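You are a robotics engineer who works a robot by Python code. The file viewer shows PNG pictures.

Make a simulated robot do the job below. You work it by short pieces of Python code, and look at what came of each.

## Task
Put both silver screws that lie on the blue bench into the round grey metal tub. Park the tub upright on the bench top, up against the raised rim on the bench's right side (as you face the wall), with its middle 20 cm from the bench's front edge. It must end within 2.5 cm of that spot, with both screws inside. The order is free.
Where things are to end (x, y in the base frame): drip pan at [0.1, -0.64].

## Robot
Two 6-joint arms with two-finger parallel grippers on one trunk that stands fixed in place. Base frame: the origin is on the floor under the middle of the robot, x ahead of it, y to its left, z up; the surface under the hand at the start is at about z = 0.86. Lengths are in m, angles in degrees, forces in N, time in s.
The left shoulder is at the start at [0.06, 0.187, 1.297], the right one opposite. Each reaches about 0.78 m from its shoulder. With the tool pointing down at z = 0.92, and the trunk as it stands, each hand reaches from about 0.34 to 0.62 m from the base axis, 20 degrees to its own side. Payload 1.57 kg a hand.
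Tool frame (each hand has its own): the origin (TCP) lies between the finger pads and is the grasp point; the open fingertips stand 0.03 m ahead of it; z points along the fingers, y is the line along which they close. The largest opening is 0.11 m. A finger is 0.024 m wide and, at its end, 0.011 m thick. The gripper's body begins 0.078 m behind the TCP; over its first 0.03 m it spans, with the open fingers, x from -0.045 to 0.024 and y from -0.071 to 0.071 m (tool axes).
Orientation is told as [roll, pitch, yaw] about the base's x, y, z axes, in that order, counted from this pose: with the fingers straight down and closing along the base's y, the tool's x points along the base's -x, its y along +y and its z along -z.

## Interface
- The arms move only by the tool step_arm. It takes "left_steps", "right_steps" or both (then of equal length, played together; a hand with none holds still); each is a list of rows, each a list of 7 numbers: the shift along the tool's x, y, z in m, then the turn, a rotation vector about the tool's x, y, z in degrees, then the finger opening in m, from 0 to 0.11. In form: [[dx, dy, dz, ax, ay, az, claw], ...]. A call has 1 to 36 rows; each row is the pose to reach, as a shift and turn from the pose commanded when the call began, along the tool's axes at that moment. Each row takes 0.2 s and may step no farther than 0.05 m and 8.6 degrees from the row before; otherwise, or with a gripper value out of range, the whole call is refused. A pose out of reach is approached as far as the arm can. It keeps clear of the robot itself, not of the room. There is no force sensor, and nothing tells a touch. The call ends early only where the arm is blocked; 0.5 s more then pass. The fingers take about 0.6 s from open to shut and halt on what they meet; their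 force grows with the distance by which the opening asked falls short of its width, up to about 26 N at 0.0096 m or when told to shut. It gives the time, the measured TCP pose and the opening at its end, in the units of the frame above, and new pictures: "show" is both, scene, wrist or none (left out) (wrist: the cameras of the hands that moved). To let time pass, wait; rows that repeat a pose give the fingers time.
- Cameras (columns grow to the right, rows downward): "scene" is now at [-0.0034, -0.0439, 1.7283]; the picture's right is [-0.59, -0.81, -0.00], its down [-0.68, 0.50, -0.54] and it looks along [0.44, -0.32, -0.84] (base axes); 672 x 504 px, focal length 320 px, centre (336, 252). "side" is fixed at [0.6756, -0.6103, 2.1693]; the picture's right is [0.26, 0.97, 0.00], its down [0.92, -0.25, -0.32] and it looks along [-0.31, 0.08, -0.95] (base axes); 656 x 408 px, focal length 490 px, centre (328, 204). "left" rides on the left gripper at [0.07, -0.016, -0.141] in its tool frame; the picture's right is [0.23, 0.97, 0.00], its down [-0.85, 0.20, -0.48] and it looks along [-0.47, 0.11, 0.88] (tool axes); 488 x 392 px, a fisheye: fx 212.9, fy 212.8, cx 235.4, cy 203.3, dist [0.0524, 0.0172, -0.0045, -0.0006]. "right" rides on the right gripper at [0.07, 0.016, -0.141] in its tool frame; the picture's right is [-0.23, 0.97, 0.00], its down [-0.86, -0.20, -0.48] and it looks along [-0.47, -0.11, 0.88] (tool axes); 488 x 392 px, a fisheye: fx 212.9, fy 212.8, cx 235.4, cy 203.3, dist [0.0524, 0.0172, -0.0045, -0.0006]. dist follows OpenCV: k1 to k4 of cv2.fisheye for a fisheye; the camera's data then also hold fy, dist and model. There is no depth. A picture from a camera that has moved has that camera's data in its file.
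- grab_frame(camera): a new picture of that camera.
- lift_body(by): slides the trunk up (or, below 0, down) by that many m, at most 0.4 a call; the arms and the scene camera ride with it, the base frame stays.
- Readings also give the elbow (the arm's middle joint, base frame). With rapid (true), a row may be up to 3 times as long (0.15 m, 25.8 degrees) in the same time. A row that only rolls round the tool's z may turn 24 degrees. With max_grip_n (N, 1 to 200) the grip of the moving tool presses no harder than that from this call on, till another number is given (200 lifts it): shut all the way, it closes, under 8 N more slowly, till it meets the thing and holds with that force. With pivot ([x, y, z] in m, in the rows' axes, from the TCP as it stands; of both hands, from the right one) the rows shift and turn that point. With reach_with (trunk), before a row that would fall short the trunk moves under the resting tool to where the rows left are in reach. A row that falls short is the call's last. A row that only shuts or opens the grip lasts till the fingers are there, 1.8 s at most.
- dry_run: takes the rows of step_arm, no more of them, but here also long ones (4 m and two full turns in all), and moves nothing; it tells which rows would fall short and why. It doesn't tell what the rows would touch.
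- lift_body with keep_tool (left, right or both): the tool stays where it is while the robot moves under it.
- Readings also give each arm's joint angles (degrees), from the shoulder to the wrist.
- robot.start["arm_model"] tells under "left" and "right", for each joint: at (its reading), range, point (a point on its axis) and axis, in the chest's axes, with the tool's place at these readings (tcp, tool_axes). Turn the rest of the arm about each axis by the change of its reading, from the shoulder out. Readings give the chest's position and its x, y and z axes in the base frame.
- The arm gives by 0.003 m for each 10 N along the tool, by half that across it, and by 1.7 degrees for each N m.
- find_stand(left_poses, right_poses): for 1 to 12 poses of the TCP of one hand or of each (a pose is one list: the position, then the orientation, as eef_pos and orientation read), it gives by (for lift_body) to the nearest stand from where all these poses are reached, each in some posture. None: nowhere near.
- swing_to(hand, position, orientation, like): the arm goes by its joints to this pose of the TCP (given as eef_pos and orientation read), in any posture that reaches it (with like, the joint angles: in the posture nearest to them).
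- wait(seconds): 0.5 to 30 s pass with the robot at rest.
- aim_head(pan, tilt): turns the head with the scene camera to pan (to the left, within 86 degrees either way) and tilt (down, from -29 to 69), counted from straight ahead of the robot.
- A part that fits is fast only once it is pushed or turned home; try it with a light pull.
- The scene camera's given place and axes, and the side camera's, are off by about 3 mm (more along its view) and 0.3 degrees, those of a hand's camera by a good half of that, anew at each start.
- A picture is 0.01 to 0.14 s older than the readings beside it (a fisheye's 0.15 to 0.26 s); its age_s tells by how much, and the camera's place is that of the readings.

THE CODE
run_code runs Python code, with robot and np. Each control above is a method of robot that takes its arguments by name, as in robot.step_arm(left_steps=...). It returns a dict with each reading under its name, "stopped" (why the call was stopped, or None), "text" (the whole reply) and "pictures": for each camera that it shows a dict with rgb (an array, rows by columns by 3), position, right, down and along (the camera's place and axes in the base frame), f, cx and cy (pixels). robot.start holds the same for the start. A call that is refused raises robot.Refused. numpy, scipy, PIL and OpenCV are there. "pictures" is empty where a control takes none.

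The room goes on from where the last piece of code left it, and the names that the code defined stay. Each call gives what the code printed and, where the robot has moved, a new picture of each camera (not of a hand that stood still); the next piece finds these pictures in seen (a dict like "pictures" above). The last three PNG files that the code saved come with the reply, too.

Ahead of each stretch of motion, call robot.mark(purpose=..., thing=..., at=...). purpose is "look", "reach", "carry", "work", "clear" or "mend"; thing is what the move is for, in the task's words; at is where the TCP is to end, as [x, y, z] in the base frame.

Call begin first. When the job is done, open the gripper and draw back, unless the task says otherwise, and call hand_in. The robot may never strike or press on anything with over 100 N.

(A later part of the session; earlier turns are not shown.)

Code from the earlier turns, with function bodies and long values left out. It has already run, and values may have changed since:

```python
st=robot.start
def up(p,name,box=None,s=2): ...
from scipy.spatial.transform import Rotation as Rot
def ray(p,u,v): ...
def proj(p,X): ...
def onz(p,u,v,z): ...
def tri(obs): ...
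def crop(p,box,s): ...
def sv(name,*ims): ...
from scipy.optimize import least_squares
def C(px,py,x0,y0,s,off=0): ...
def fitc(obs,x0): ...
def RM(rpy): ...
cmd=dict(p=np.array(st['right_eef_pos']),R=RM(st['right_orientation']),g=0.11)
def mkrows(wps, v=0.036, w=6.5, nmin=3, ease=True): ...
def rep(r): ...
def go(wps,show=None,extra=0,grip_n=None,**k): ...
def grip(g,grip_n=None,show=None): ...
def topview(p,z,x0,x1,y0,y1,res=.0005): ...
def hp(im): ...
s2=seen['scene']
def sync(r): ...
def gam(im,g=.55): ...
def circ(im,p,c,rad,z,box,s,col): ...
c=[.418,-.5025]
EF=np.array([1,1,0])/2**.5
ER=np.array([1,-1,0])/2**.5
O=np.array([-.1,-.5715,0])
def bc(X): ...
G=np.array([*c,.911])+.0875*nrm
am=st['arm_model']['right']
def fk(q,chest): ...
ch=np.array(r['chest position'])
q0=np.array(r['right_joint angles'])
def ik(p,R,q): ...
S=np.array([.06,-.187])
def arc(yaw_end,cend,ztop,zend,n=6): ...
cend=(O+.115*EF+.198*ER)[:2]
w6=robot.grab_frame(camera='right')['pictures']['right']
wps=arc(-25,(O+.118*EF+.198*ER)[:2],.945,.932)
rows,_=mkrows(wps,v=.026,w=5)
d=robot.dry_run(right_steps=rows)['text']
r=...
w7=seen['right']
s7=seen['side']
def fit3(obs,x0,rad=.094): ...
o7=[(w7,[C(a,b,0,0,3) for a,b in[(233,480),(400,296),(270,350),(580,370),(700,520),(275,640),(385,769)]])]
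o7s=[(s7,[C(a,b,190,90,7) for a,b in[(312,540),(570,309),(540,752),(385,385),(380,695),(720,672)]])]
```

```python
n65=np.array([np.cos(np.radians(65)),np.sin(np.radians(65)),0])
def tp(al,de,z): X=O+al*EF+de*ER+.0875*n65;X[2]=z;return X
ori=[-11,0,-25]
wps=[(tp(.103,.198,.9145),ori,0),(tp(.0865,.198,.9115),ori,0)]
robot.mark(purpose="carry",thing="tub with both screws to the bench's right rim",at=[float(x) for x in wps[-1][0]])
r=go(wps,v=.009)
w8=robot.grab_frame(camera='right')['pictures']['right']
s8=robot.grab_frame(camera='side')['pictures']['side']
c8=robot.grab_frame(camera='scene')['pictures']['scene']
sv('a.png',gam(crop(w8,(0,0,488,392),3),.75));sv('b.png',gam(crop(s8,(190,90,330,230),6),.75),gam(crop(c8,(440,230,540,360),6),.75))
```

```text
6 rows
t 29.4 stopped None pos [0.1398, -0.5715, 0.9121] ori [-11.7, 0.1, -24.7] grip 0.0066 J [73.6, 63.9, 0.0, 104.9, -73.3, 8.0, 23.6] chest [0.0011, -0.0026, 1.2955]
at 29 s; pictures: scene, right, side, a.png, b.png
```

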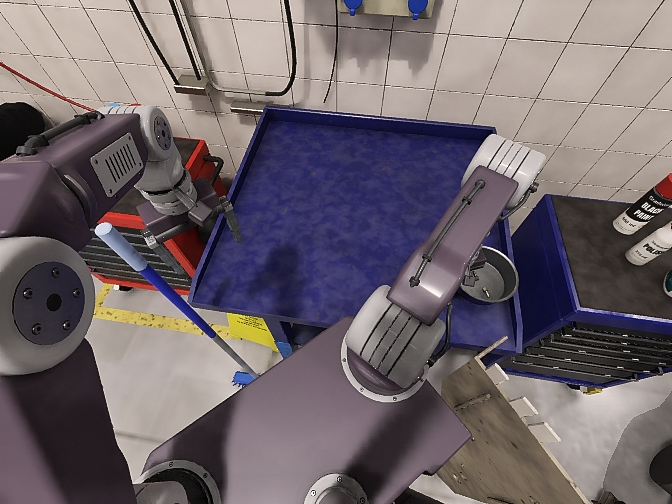

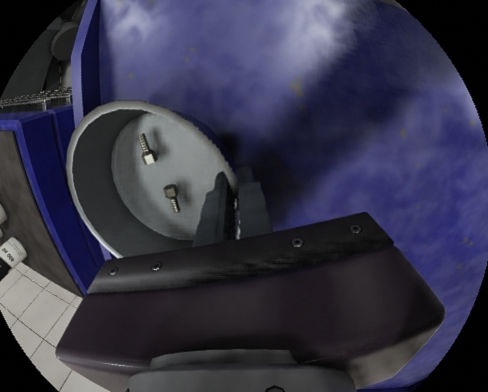

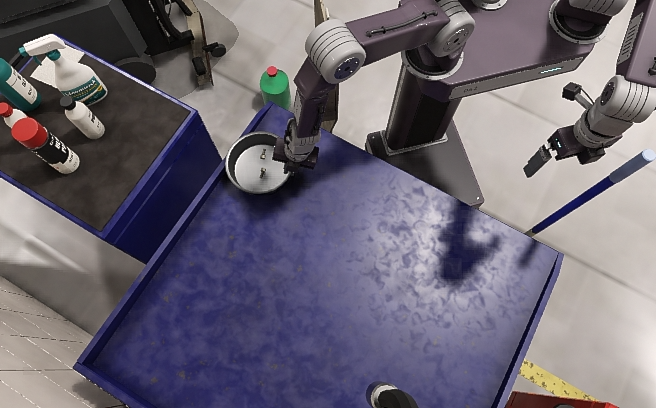

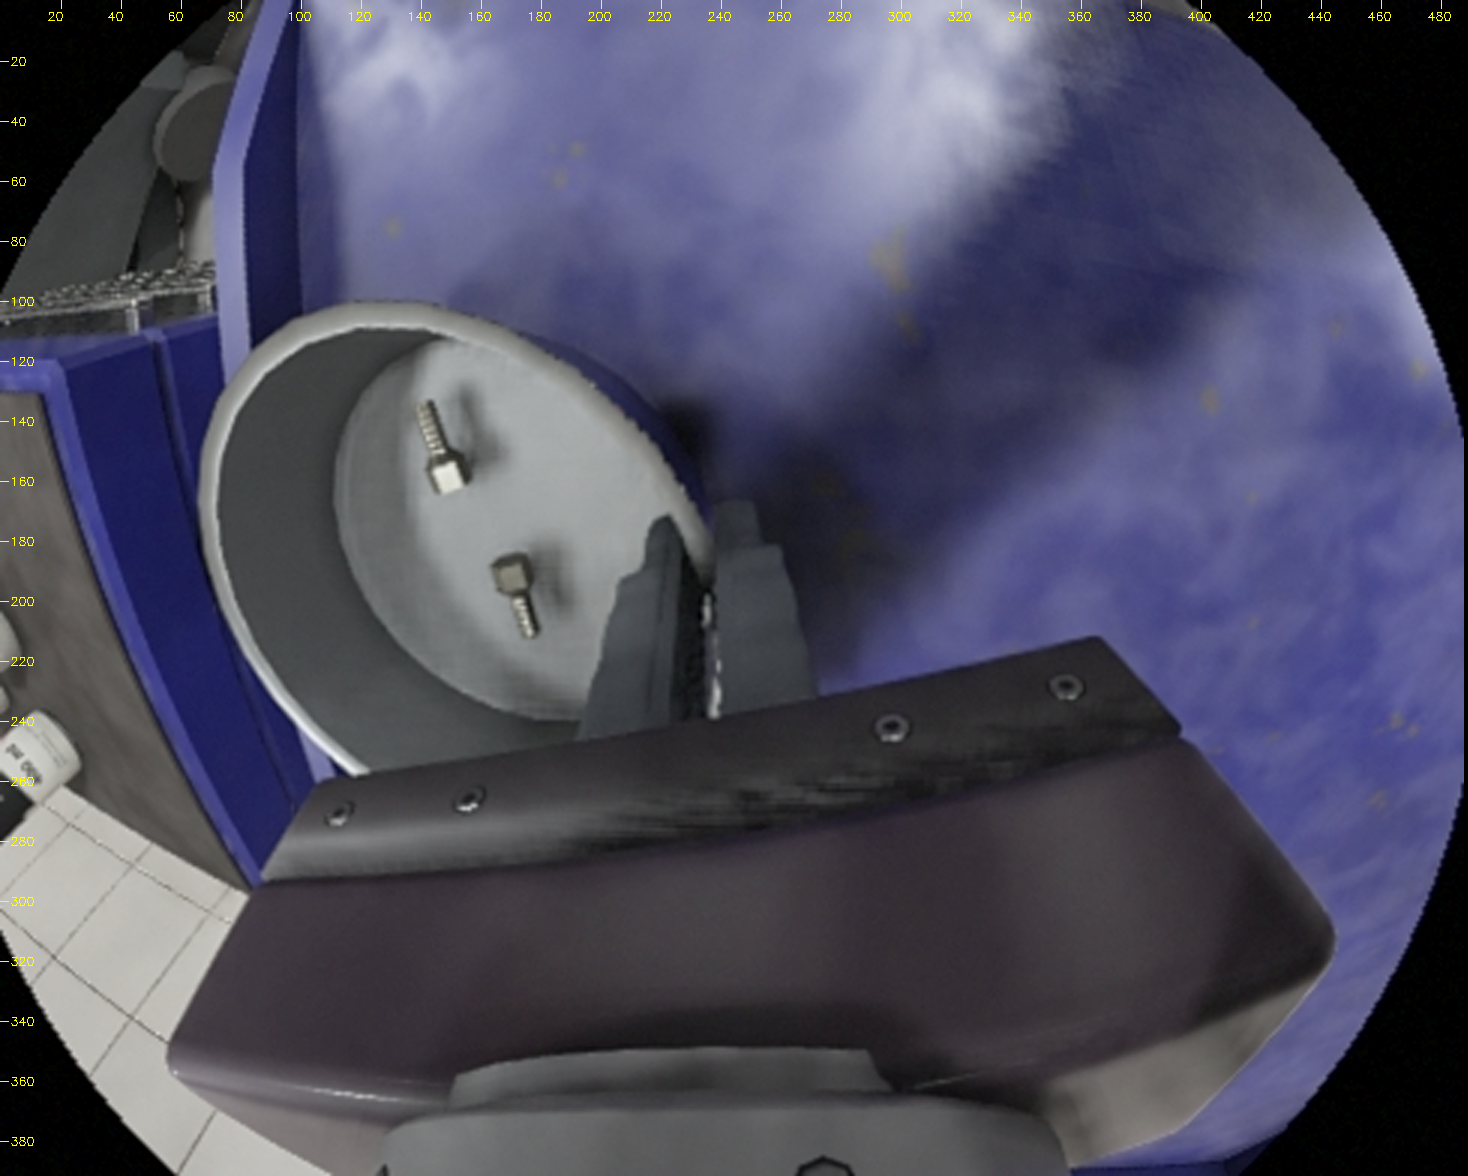

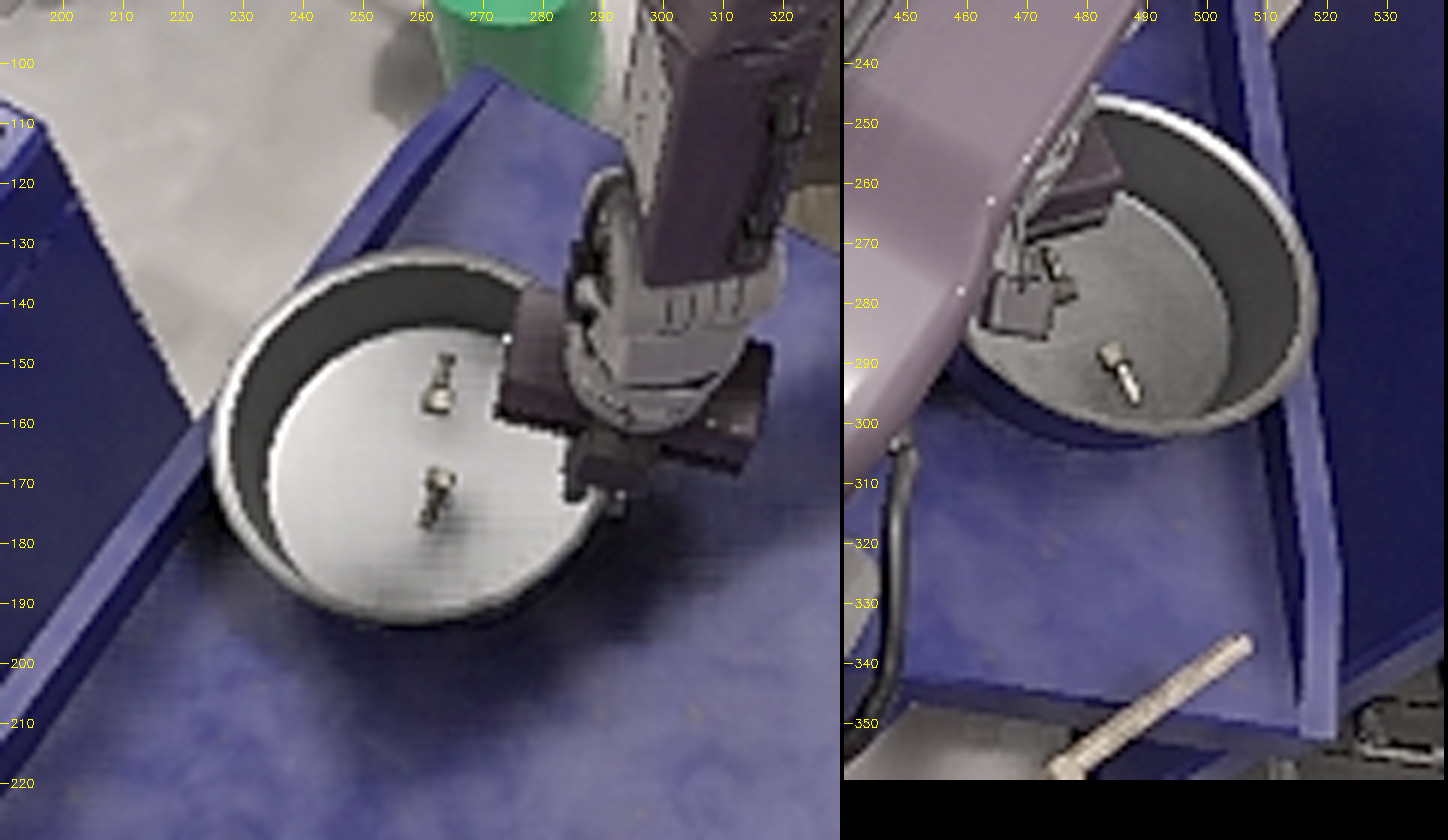

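```python
w8=seen['right'];s8=seen['side'];c8=seen['scene']
o8=[(w8,[C(a,b,0,0,3) for a,b in[(199,500),(385,300),(245,358),(590,383),(705,525),(240,655),(347,774)]])]
o8s=[(s8,[C(a,b,190,90,6) for a,b in[(210,440),(430,247),(405,626),(275,305),(262,565),(560,555)]])]
o8c=[(c8,[C(a,b,440,230,6,844) for a,b in[(1110,92),(1319,295),(1180,438),(1260,165),(1010,375),(1285,395)]])]
for ob in(o8,o8+o8s+o8c):
    x,e=fit3(ob,[.1,-.64,.92,0,0]);print(x,e,bc(x[:3]),np.degrees(np.arctan(np.hypot(x[3],x[4]))))
for ob in(o8,o8s,o8c):
    p,pts=ob[0];X=np.array([onz(p,u,v,.92)[:2] for u,v in pts]);s=least_squares(lambda x:np.hypot(*(X-x[:2]).T)-x[2],[.1,-.64,.09]);print(s.x,bc([*s.x[:2],0]))
print('base',[bc(onz(w8,*C(a,b,0,0,3),.864)) for a,b in[(298,20),(296,150),(302,305)]])
print('top',[bc(onz(w8,*C(a,b,0,0,3),.89)) for a,b in[(245,162),(250,345)]])
print(cmd['p'],r['right_eef_pos'],bc(cmd['p']),bc(r['right_eef_pos']))
```

```text
[ 0.1019 -0.6524  0.9175  0.0035  0.0235] 0.001037350957633118 [0.0855 0.2   ] 1.3637774582534599
[ 0.1031 -0.6534  0.9222 -0.0204 -0.018 ] 0.005131299438509387 [0.0857 0.2015] 1.5587334531532127
[ 0.1032 -0.6512  0.0945] [0.0873 0.2001]
[ 0.1003 -0.6551  0.0938] [0.0826 0.2008]
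[ 0.1068 -0.6574  0.0944] [0.0855 0.207 ]
base [array([0.0019, 0.0151]), array([0.0029, 0.0604]), array([0.0031, 0.1149])]
top [array([0.0062, 0.0656]), array([0.0026, 0.1245])]
[ 0.1382 -0.571   0.9115] [0.1398, -0.5715, 0.9121] [0.1687 0.1681] [0.1696 0.1696]
at 29 s; pictures: none, as the robot has not moved
```

```python
p0=cmd['p'].copy();zax=cmd['R'][:,2].copy()
end=p0-.15*zax+np.array([.02,0,0])
wps=[(p0-.035*zax,ori,.042),(p0-.075*zax,ori,.048),(end,ori,.07)]
robot.mark(purpose="clear",thing="round grey metal tub",at=[float(x) for x in end])
r=grip(.04)
rows,_=mkrows(wps,v=.03);d=robot.dry_run(right_steps=rows)['text'];print(d)
if 'every row is in reach' in d:
    r=go(wps,v=.03)
w9=robot.grab_frame(camera='right')['pictures']['right']
s9=robot.grab_frame(camera='side')['pictures']['side']
c9=robot.grab_frame(camera='scene')['pictures']['scene']
sv('a.png',gam(crop(w9,(0,0,488,392),3),.75));sv('b.png',gam(crop(s9,(190,90,330,230),6),.75),gam(crop(c9,(440,230,540,360),6),.75))
```

```text
t 30.9 stopped None pos [0.1369, -0.5702, 0.9124] ori [-11.0, 0.0, -24.6] grip 0.0394 J [74.0, 64.0, 0.0, 104.7, -68.5, 7.7, 18.3] chest [0.0011, -0.0024, 1.2955]
every row is in reach
7 rows
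t 32.9 stopped None pos [0.1701, -0.5449, 1.0603] ori [-11.0, 0.0, -24.6] grip 0.0696 J [67.7, 35.8, 0.0, 117.3, -23.2, 20.7, -21.8] chest [0.0012, -0.0022, 1.2955]
at 33 s; pictures: scene, right, side, a.png, b.png
```

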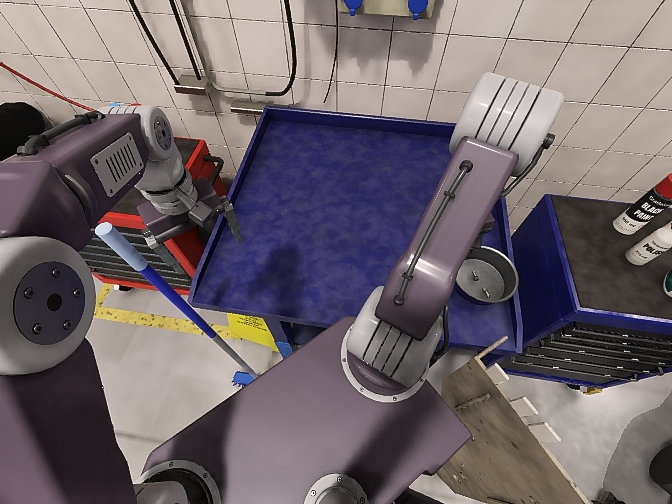

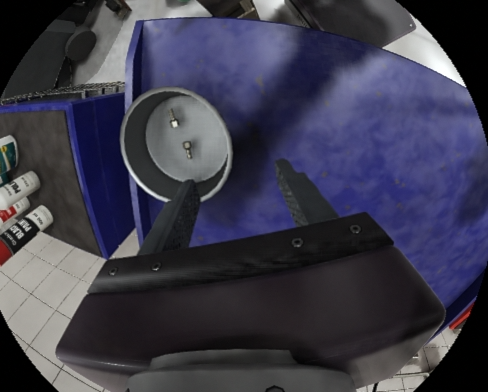

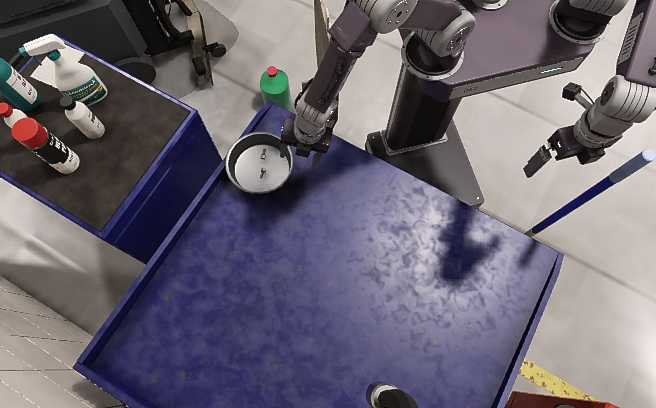

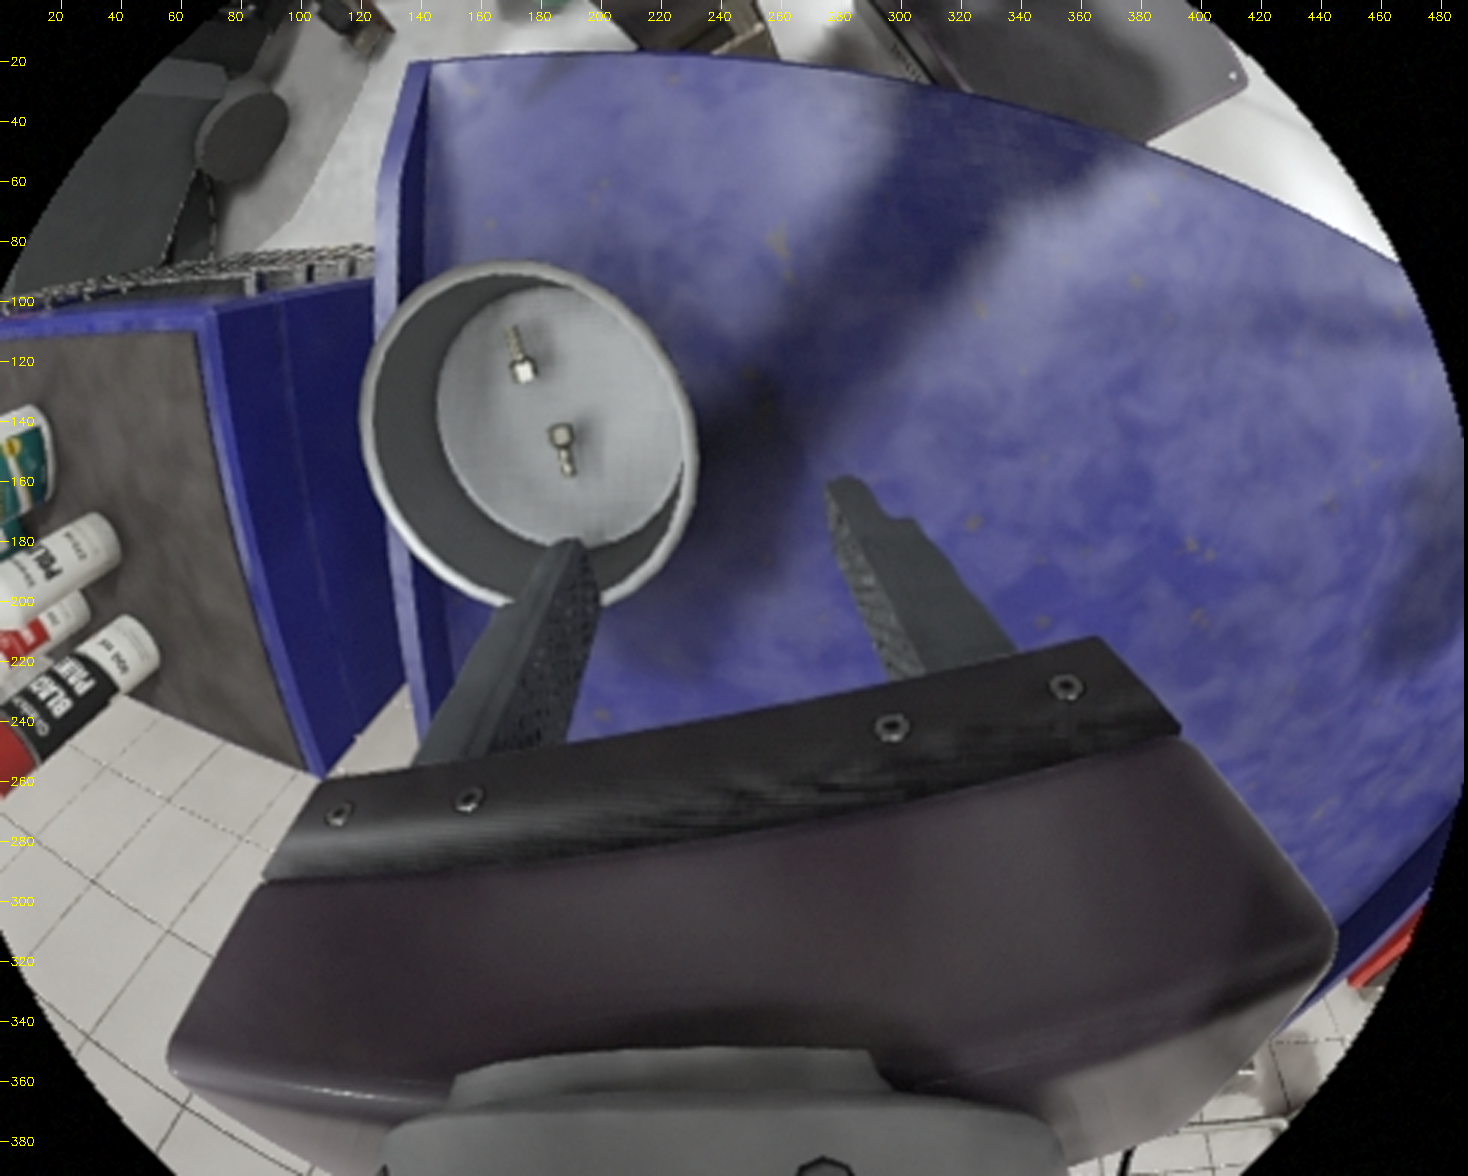

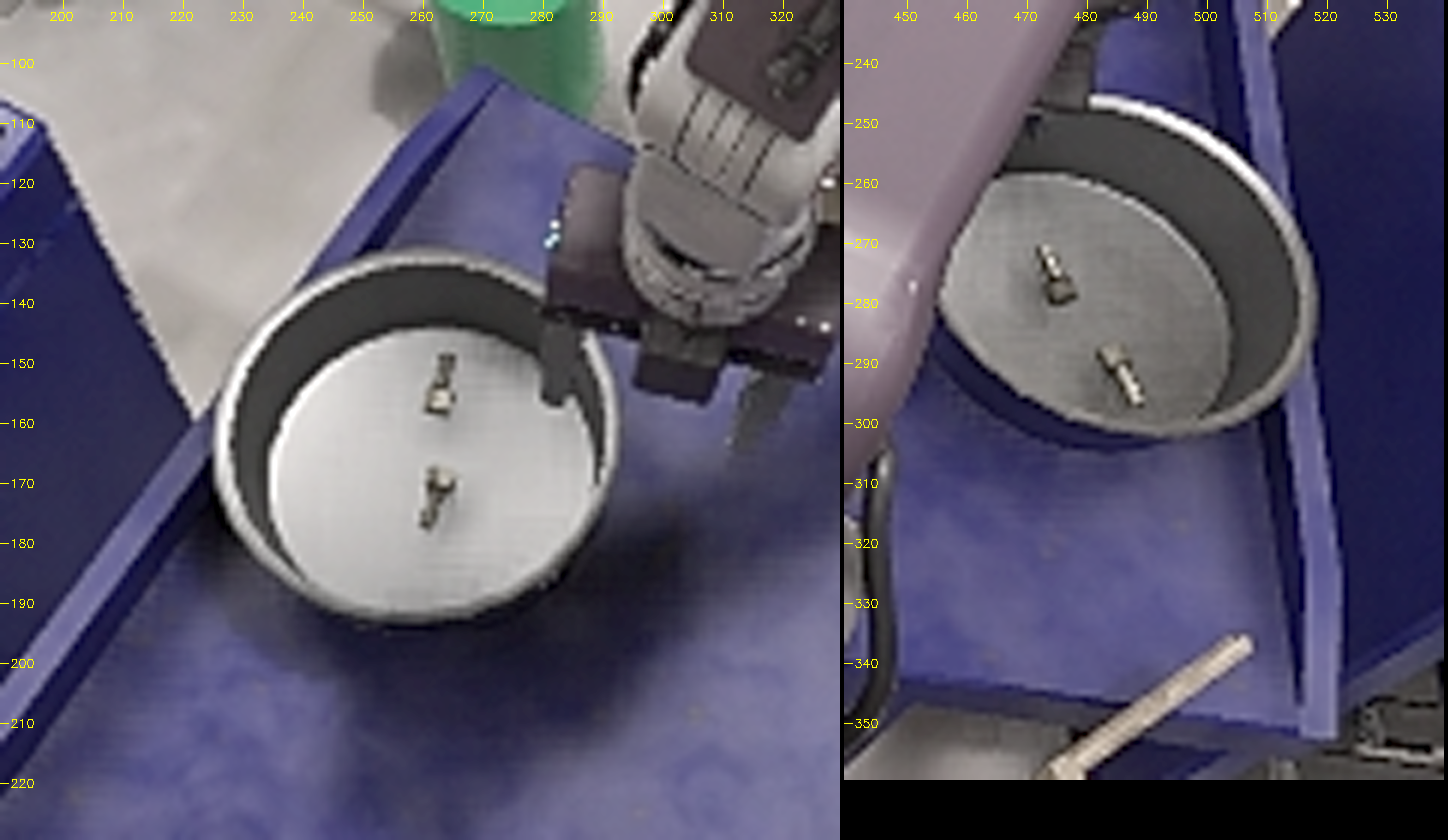

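```python
w9=seen['right']
pts=[C(a,b,0,0,3) for a,b in[(359,420),(510,259),(699,455),(410,295),(645,320),(400,540),(660,570),(495,607)]]
x,e=fit3([(w9,pts)],[.1,-.64,.92,0,0]);print(x,e,bc(x[:3]),np.degrees(np.arctan(np.hypot(x[3],x[4]))),'off goal',np.linalg.norm(x[:2]-[.1,-.64]))
print('front',[bc(onz(w9,*C(a,b,0,0,3),.864)) for a,b in[(430,62),(660,51),(1000,104)]])
print('rim base',[bc(onz(w9,*C(a,b,0,0,3),.864)) for a,b in[(424,150),(424,260),(447,640)]])
```

```text
[ 0.104  -0.6505  0.9204  0.0105  0.0318] 0.0006848216589954159 [0.0884 0.2001] 1.9209439946613507 off goal 0.011230332744454164
front [array([ 0.    , -0.0003]), array([ 0.128 , -0.0016]), array([0.2896, 0.0004])]
rim base [array([-0.0007,  0.049 ]), array([0.0008, 0.1112]), array([0.    , 0.3744])]
at 33 s; pictures: none, as the robot has not moved
```

Request:
hand_in()

```text
Handed in.
```

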